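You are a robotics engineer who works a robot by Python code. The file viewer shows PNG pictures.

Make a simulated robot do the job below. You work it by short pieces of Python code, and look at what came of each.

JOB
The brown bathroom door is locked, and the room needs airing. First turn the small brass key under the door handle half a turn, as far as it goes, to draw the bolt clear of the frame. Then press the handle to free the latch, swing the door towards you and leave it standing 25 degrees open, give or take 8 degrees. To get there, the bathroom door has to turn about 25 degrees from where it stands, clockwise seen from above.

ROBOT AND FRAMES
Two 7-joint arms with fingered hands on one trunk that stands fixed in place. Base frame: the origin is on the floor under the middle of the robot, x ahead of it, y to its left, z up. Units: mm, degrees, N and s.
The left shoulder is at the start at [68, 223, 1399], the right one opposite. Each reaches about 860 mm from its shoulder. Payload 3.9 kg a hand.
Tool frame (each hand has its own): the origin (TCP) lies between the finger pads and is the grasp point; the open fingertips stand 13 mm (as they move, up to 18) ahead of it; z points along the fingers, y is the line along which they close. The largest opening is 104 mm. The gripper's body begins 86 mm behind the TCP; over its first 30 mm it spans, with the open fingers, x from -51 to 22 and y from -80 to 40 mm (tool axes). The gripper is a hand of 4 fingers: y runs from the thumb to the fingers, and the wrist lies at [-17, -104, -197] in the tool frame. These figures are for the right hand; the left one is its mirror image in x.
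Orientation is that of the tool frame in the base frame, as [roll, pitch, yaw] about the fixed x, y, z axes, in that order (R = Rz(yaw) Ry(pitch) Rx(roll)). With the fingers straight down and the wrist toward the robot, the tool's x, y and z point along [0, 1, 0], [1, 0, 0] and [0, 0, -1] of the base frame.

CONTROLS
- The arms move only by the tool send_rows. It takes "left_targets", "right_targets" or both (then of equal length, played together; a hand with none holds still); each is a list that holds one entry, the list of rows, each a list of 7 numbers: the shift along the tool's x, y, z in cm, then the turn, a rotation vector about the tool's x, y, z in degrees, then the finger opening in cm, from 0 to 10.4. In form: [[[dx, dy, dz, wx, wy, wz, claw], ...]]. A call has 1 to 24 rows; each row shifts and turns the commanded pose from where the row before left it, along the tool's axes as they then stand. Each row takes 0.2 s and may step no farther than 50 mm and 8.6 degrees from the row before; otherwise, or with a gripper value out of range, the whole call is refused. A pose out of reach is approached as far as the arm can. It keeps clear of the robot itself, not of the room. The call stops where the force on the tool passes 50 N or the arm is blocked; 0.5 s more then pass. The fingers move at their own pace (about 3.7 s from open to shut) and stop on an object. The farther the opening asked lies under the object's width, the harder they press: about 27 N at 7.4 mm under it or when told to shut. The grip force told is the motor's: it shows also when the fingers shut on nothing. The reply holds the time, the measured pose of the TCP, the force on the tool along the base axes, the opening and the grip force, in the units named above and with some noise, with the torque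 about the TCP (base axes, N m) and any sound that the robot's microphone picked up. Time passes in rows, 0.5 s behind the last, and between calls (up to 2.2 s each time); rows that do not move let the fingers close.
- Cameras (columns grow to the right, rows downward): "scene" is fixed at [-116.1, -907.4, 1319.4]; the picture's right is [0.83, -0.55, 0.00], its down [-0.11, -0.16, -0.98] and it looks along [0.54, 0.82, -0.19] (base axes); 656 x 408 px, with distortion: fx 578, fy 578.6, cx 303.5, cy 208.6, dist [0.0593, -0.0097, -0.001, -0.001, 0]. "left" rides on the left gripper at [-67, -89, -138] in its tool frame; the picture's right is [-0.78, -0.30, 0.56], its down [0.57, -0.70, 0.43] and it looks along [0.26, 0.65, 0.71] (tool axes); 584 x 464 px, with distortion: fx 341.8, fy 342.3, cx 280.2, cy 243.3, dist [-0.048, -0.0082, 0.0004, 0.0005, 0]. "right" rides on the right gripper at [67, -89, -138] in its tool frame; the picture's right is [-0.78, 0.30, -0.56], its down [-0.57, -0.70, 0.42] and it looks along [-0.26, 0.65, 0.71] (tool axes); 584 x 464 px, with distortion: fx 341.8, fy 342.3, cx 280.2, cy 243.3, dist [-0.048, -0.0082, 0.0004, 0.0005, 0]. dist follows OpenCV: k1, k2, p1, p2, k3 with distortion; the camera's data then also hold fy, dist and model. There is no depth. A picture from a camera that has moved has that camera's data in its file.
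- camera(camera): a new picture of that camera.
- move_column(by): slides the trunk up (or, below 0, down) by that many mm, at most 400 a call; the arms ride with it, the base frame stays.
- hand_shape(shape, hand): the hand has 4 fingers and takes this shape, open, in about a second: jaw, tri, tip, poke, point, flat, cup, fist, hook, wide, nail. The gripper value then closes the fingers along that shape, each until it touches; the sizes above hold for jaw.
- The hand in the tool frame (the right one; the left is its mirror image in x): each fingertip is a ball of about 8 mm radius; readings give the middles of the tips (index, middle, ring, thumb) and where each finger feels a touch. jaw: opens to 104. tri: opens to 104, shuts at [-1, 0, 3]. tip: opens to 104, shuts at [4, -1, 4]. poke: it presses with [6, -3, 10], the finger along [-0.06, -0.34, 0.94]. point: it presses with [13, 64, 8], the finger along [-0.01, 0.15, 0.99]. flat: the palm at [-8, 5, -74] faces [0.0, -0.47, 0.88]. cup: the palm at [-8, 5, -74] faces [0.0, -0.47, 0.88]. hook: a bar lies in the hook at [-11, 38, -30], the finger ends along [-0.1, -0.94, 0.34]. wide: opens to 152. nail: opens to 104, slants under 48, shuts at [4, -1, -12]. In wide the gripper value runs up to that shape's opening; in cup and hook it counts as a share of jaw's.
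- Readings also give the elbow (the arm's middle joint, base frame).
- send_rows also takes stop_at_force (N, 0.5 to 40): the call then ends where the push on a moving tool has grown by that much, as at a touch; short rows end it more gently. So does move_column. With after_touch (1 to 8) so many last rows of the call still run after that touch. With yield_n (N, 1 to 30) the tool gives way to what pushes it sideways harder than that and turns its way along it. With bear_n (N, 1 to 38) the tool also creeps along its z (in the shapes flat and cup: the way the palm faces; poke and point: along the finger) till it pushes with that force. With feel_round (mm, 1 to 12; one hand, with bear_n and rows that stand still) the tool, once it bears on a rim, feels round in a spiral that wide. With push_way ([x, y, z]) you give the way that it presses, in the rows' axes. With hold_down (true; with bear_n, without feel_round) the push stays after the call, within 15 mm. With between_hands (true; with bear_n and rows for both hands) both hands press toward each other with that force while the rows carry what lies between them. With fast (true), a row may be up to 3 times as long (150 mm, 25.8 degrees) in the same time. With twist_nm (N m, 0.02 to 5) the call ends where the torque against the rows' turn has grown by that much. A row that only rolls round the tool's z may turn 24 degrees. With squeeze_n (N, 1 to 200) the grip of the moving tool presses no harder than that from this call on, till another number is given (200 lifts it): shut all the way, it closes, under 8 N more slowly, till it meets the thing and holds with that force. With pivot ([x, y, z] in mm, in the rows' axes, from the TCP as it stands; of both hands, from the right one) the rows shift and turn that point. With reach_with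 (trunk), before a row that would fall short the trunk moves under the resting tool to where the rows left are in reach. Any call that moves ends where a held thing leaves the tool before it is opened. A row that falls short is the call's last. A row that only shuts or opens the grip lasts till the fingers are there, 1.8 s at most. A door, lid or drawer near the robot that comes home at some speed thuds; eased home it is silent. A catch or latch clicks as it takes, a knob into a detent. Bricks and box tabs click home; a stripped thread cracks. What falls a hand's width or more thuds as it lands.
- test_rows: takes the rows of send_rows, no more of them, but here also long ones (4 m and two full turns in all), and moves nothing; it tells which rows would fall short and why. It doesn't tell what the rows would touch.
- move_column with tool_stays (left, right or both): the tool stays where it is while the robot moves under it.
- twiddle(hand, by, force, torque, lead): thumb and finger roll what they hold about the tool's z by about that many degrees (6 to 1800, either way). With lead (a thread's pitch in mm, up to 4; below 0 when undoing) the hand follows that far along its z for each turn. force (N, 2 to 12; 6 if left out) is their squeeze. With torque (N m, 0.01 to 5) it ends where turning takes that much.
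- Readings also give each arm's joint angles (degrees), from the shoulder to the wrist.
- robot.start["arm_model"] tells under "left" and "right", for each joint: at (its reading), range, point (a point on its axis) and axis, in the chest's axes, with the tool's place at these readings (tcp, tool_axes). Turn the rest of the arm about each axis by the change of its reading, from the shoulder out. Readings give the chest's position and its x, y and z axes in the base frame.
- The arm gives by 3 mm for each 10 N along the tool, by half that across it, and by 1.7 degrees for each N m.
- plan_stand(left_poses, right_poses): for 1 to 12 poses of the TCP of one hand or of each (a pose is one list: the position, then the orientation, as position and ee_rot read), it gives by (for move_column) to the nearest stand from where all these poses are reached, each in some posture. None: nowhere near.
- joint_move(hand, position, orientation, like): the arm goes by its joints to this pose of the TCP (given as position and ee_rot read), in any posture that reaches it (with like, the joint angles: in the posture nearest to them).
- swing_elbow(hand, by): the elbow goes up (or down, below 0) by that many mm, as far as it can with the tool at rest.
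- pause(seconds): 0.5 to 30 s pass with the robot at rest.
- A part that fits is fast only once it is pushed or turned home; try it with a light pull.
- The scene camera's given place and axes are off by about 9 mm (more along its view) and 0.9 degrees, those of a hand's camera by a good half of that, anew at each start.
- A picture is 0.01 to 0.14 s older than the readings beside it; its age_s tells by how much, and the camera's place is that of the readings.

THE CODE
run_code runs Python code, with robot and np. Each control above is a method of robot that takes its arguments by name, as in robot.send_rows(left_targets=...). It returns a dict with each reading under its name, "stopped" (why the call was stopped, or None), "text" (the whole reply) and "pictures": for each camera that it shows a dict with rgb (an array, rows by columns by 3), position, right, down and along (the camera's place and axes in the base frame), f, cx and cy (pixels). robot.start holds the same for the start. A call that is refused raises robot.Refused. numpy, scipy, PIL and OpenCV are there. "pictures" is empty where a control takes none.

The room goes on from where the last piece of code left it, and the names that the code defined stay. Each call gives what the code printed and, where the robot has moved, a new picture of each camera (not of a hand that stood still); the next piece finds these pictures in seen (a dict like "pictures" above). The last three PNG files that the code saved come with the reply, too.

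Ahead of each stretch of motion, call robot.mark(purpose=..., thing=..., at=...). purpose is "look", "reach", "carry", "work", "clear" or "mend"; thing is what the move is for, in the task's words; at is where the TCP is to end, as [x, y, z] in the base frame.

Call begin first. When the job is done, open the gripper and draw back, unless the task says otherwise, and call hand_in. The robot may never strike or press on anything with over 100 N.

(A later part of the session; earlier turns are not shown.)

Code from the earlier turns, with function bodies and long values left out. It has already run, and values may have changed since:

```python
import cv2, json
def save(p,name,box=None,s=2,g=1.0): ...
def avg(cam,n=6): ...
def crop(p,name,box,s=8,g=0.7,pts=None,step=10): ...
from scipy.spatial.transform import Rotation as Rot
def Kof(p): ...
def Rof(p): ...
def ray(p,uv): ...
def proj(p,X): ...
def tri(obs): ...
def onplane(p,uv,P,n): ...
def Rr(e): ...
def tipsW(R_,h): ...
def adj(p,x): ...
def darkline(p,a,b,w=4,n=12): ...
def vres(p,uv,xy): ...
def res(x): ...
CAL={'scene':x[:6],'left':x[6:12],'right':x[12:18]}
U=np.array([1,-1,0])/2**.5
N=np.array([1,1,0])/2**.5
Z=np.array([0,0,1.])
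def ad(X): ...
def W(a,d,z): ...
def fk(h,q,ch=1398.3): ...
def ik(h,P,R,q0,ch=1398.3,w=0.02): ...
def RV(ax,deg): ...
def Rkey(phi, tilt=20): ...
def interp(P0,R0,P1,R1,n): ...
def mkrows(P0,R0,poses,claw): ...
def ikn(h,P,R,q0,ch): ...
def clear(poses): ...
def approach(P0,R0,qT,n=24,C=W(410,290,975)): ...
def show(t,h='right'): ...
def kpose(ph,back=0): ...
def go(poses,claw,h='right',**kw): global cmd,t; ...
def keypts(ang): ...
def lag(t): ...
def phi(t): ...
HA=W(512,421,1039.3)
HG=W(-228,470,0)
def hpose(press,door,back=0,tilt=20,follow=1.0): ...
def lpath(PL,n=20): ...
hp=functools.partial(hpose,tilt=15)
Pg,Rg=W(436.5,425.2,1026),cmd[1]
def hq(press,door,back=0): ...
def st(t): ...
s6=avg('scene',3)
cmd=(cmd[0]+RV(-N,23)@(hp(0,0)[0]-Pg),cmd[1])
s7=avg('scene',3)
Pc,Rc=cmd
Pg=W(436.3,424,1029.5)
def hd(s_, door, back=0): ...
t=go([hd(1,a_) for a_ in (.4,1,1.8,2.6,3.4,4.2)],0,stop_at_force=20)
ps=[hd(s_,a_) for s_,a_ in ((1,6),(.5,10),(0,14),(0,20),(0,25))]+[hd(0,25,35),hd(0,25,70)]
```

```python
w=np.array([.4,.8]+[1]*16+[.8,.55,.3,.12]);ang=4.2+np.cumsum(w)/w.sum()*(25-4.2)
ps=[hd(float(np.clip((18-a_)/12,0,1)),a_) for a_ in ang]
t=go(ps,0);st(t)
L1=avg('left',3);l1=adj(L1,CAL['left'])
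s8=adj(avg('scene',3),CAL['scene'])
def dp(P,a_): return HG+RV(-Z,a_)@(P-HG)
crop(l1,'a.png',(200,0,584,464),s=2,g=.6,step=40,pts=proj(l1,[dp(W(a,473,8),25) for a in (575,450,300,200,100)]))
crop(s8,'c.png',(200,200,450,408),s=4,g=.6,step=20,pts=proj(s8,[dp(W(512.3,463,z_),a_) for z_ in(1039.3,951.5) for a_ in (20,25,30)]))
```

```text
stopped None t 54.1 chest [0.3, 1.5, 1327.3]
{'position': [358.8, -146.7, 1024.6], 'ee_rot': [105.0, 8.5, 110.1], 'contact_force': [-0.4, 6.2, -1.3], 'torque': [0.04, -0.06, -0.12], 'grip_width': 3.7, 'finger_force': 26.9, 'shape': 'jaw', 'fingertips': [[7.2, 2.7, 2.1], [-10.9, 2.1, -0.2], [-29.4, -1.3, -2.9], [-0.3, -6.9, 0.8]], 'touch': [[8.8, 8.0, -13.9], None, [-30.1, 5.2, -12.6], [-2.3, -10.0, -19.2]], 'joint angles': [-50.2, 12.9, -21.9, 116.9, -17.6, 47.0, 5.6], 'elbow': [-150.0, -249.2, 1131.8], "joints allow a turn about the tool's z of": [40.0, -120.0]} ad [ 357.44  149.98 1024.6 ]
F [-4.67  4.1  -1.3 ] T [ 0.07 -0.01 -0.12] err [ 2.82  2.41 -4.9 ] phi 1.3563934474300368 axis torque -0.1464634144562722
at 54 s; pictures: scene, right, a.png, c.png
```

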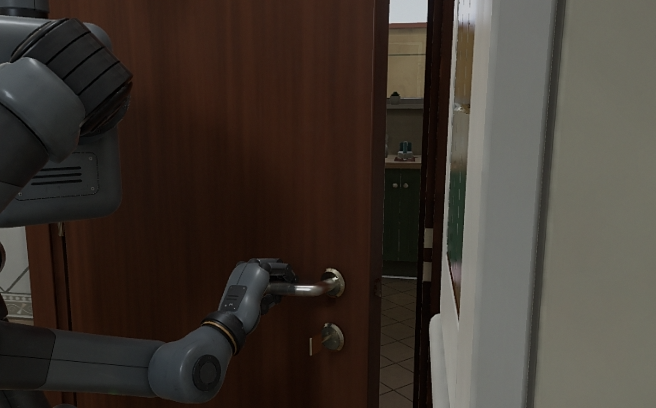

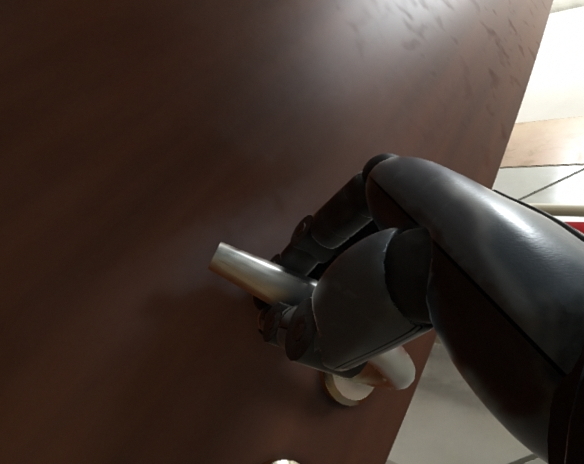

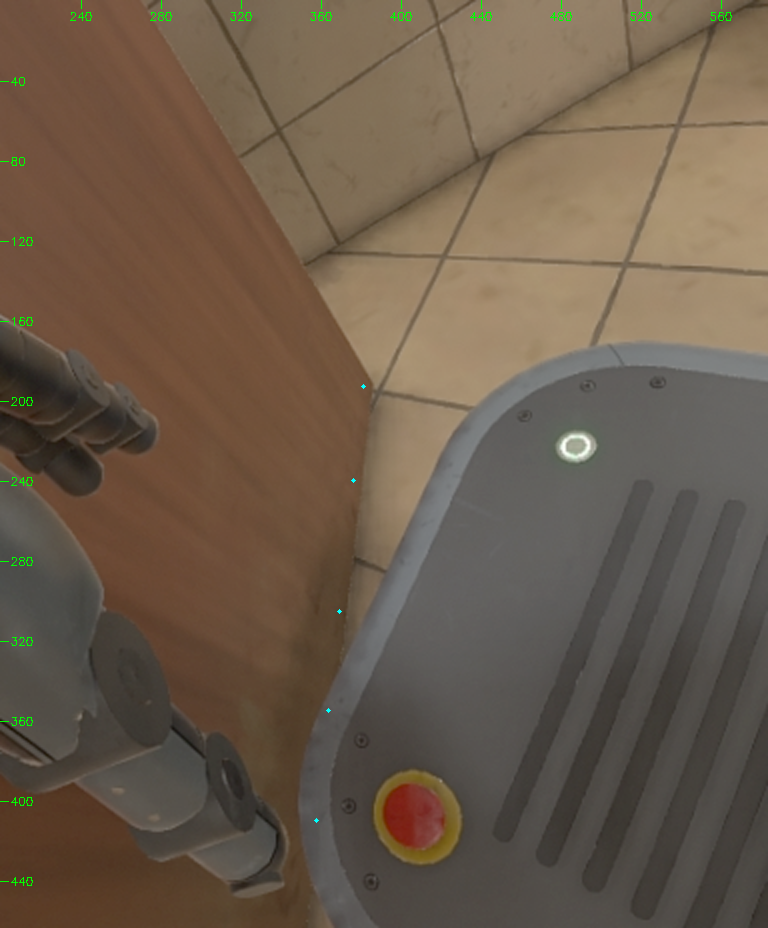

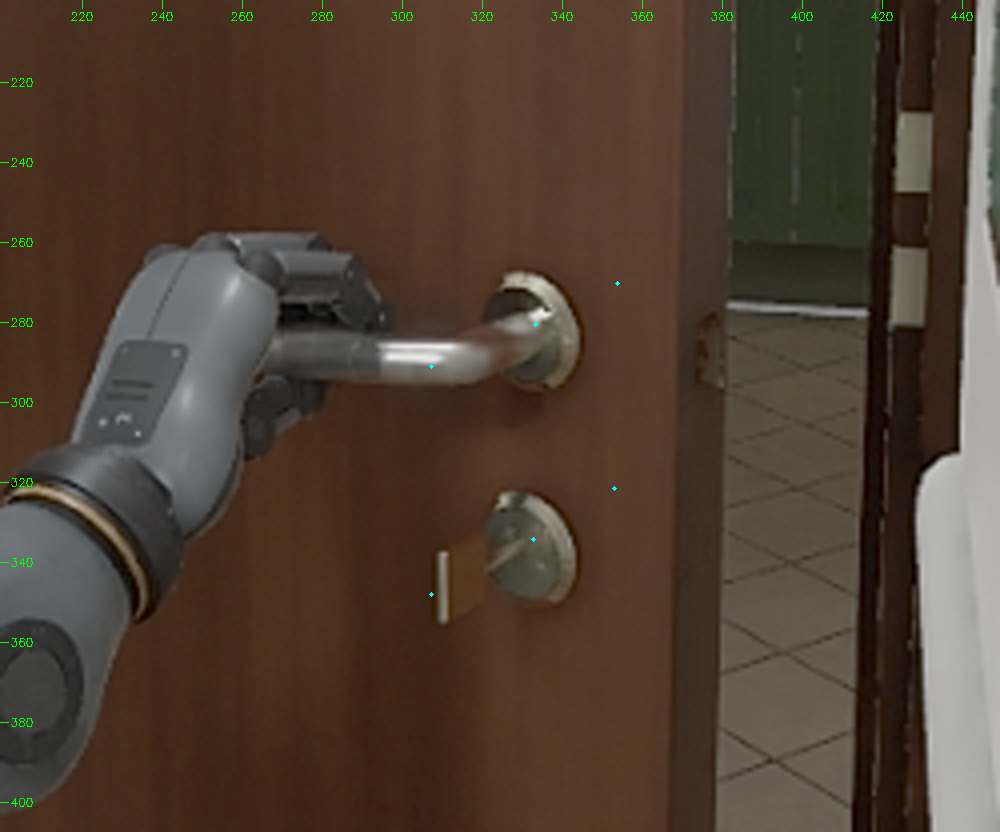

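```python
n25=RV(-Z,25)@N;P0,R0=cmd
ps=[(P0-b*n25,R0) for b in (6,18,32,46,58,68,72)]
tx=robot.test_rows(right_targets=[mkrows(*cmd,ps,6)])['text'];print(tx)
robot.mark(purpose='clear',thing='door handle',at=ps[-1][0].tolist())
t=go([cmd],5.2)
if tx.startswith('every') and t['right_grip_width']>38:
    t=go(ps,np.linspace(6,10.4,7))
```

```text
every row is in reach
right fingertips at the last pose, as now bent (base frame): [[290.0, -166.0, 1028.0], [294.0, -183.0, 1030.0], [297.0, -202.0, 1030.0], [290.0, -176.0, 1020.0]]
stopped None t 56.6 chest [0.3, 0.1, 1329.1]
{'position': [358.4, -147.1, 1024.4], 'ee_rot': [105.1, 8.7, 110.4], 'contact_force': [0.6, -0.1, -0.4], 'mean force': [0.33, 0.47, 0.0], 'torque': [0.01, -0.02, 0.02], 'grip_width': 51.3, 'finger_force': 0.1, 'shape': 'jaw', 'fingertips': [[10.8, 34.4, 3.7], [-11.4, 33.1, 4.7], [-32.7, 34.4, 0.1], [1.5, -34.9, 2.6]], 'joint angles': [-50.2, 13.1, -21.9, 116.8, -17.7, 47.1, 5.5], 'elbow': [-148.5, -246.5, 1129.0], "joints allow a turn about the tool's z of": [40.0, -120.0]} ad [ 357.44  149.41 1024.4 ]
stopped None t 58.5 chest [0.3, 0.1, 1329.1]
{'position': [290.7, -174.1, 1026.6], 'ee_rot': [105.1, 8.7, 110.4], 'contact_force': [0.2, 0.9, 0.3], 'torque': [0.01, -0.01, 0.02], 'grip_width': 95.0, 'finger_force': 0.0, 'shape': 'jaw', 'fingertips': [[11.6, 54.9, 4.0], [-11.3, 58.7, 4.0], [-34.9, 59.0, 0.3], [0.3, -60.1, 1.0]], 'joint angles': [-61.2, 16.8, -19.6, 118.9, -16.4, 56.9, 5.0], 'elbow': [-186.3, -257.9, 1177.1], "joints allow a turn about the tool's z of": [90.0, -130.0]} ad [ 328.66   82.45 1026.6 ]
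at 59 s; pictures: scene, right
```

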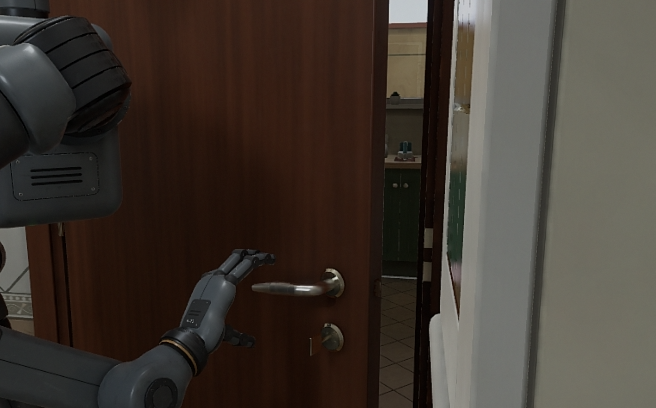

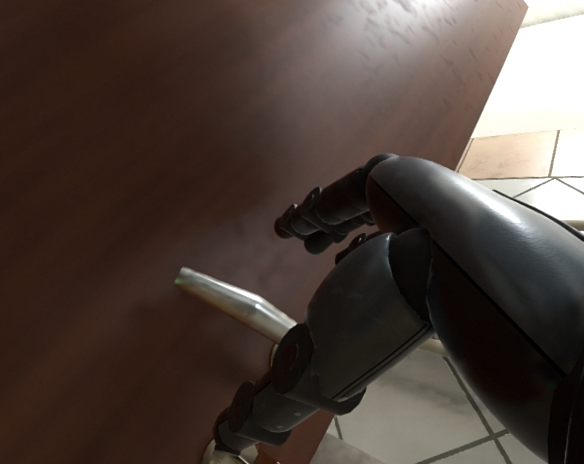

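```python
t=robot.pause(seconds=2);show(t);show(t,'left')
l2=adj(avg('left',3),CAL['left']);s9=adj(avg('scene',3),CAL['scene'])
g=lambda p:p['rgb'][255:365,300:385].mean(2).astype(np.float32)
print('shift px',cv2.phaseCorrelate(g(s8),g(s9)))
e=[onplane(l2,uv,8*Z,Z) for uv in((385.5,192),(371,325))];v=e[0]-e[1];print('edge angle',np.degrees(np.arctan2(-v@N,v@U)));v=e[0]-HG;print('corner angle',np.degrees(np.arctan2(-v@N,v@U)))
crop(l2,'a.png',(200,0,584,464),s=2,g=.6,step=40,pts=[(385.5,192),(371,325)])
crop(s9,'c.png',(200,200,450,408),s=4,g=.6,step=20,pts=proj(s9,[dp(W(512.3,463,z_),a_) for z_ in(1039.3,951.5) for a_ in (20,25,30)]))
```

```text
stopped None t 62.5 chest [0.3, 0.1, 1329.1]
{'position': [291.0, -174.2, 1026.5], 'ee_rot': [105.2, 8.7, 110.1], 'contact_force': [-0.1, 0.6, -0.1], 'mean force': [0.01, 0.01, -0.02], 'torque': [0.03, 0.02, -0.04], 'grip_width': 95.6, 'finger_force': 0.2, 'shape': 'jaw', 'fingertips': [[11.6, 54.9, 4.0], [-11.3, 58.7, 4.0], [-35.4, 59.9, 0.3], [0.3, -60.1, 1.0]], 'joint angles': [-61.1, 16.9, -19.6, 118.9, -16.4, 56.9, 5.1], 'elbow': [-186.3, -257.9, 1177.1]} ad [ 328.95   82.59 1026.5 ]
stopped None t 62.5 chest [0.3, 0.1, 1329.1]
{'position': [153.8, 85.1, 532.4], 'ee_rot': [-179.9, 0.2, 55.1], 'contact_force': [0.3, 0.5, 0.6], 'mean force': [0.01, 0.08, -0.06], 'torque': [-0.01, 0.03, 0.02], 'grip_width': 104.0, 'finger_force': 0.0, 'shape': 'jaw', 'fingertips': [[-12.0, 59.5, 3.9], [10.4, 59.5, 3.6], [34.5, 60.2, -0.4], [-0.4, -60.0, 0.5]], 'joint angles': [-25.9, -4.3, -21.9, 42.4, -20.7, 14.1, -5.7], 'elbow': [-30.0, 183.7, 1056.6]} ad [ 48.58 168.93 532.4 ]
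shift px ((-0.17850580163602103, -0.02938077992283894), 0.9667608089800234)
edge angle 25.528453263060964
corner angle 25.622755638589442
at 63 s; pictures: scene, a.png, c.png
```

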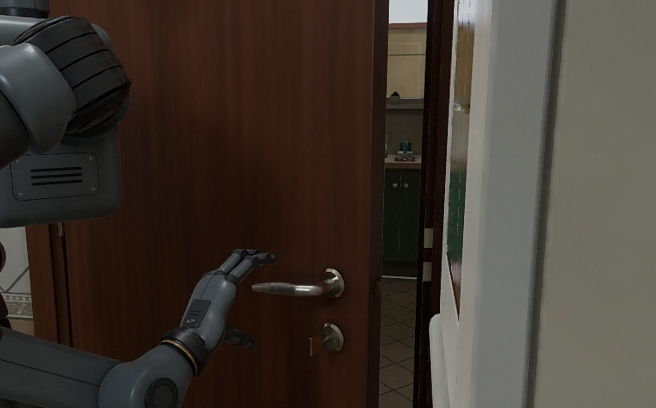

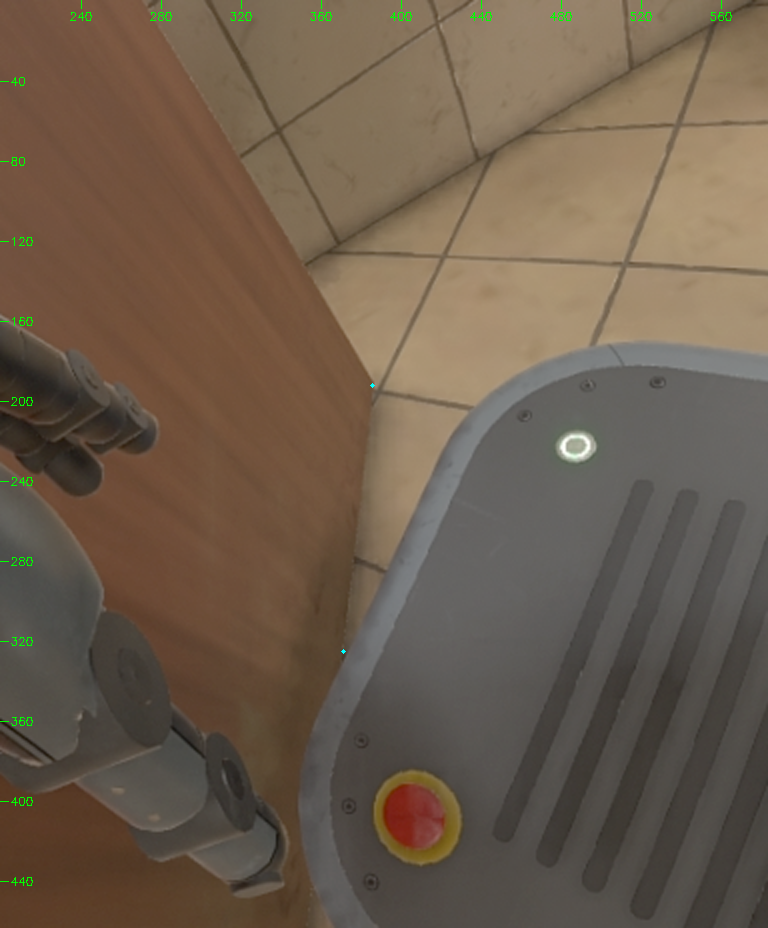

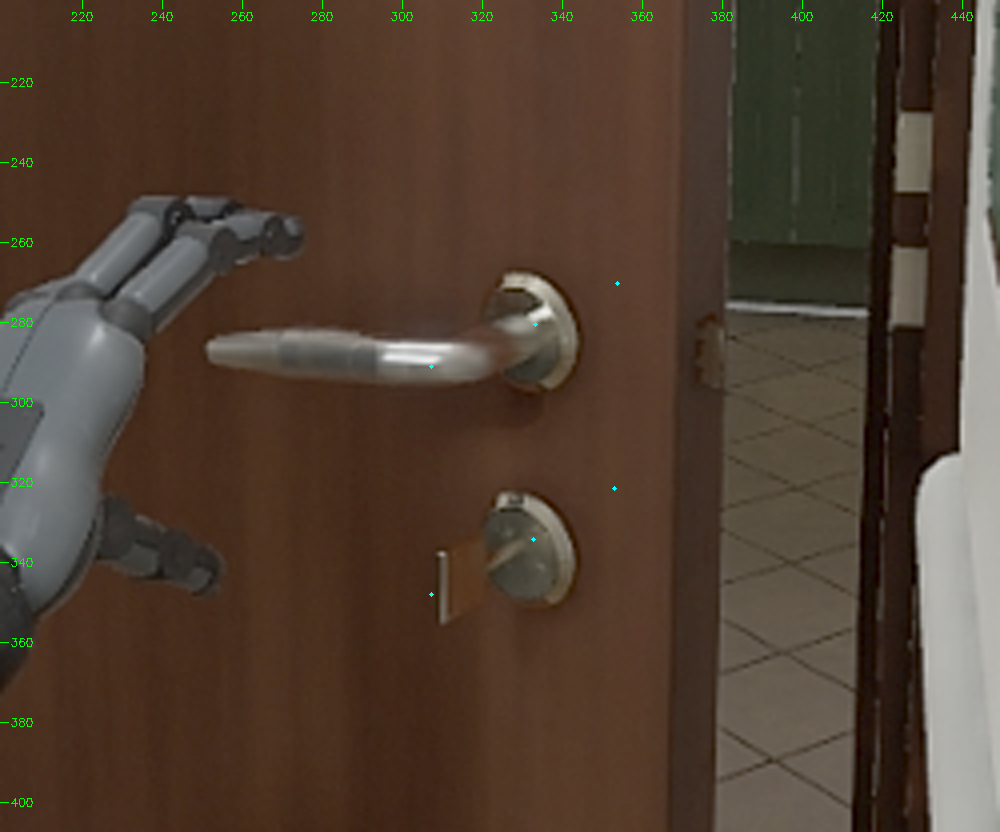

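Request:
hand_in()

```text
Handed in.
```

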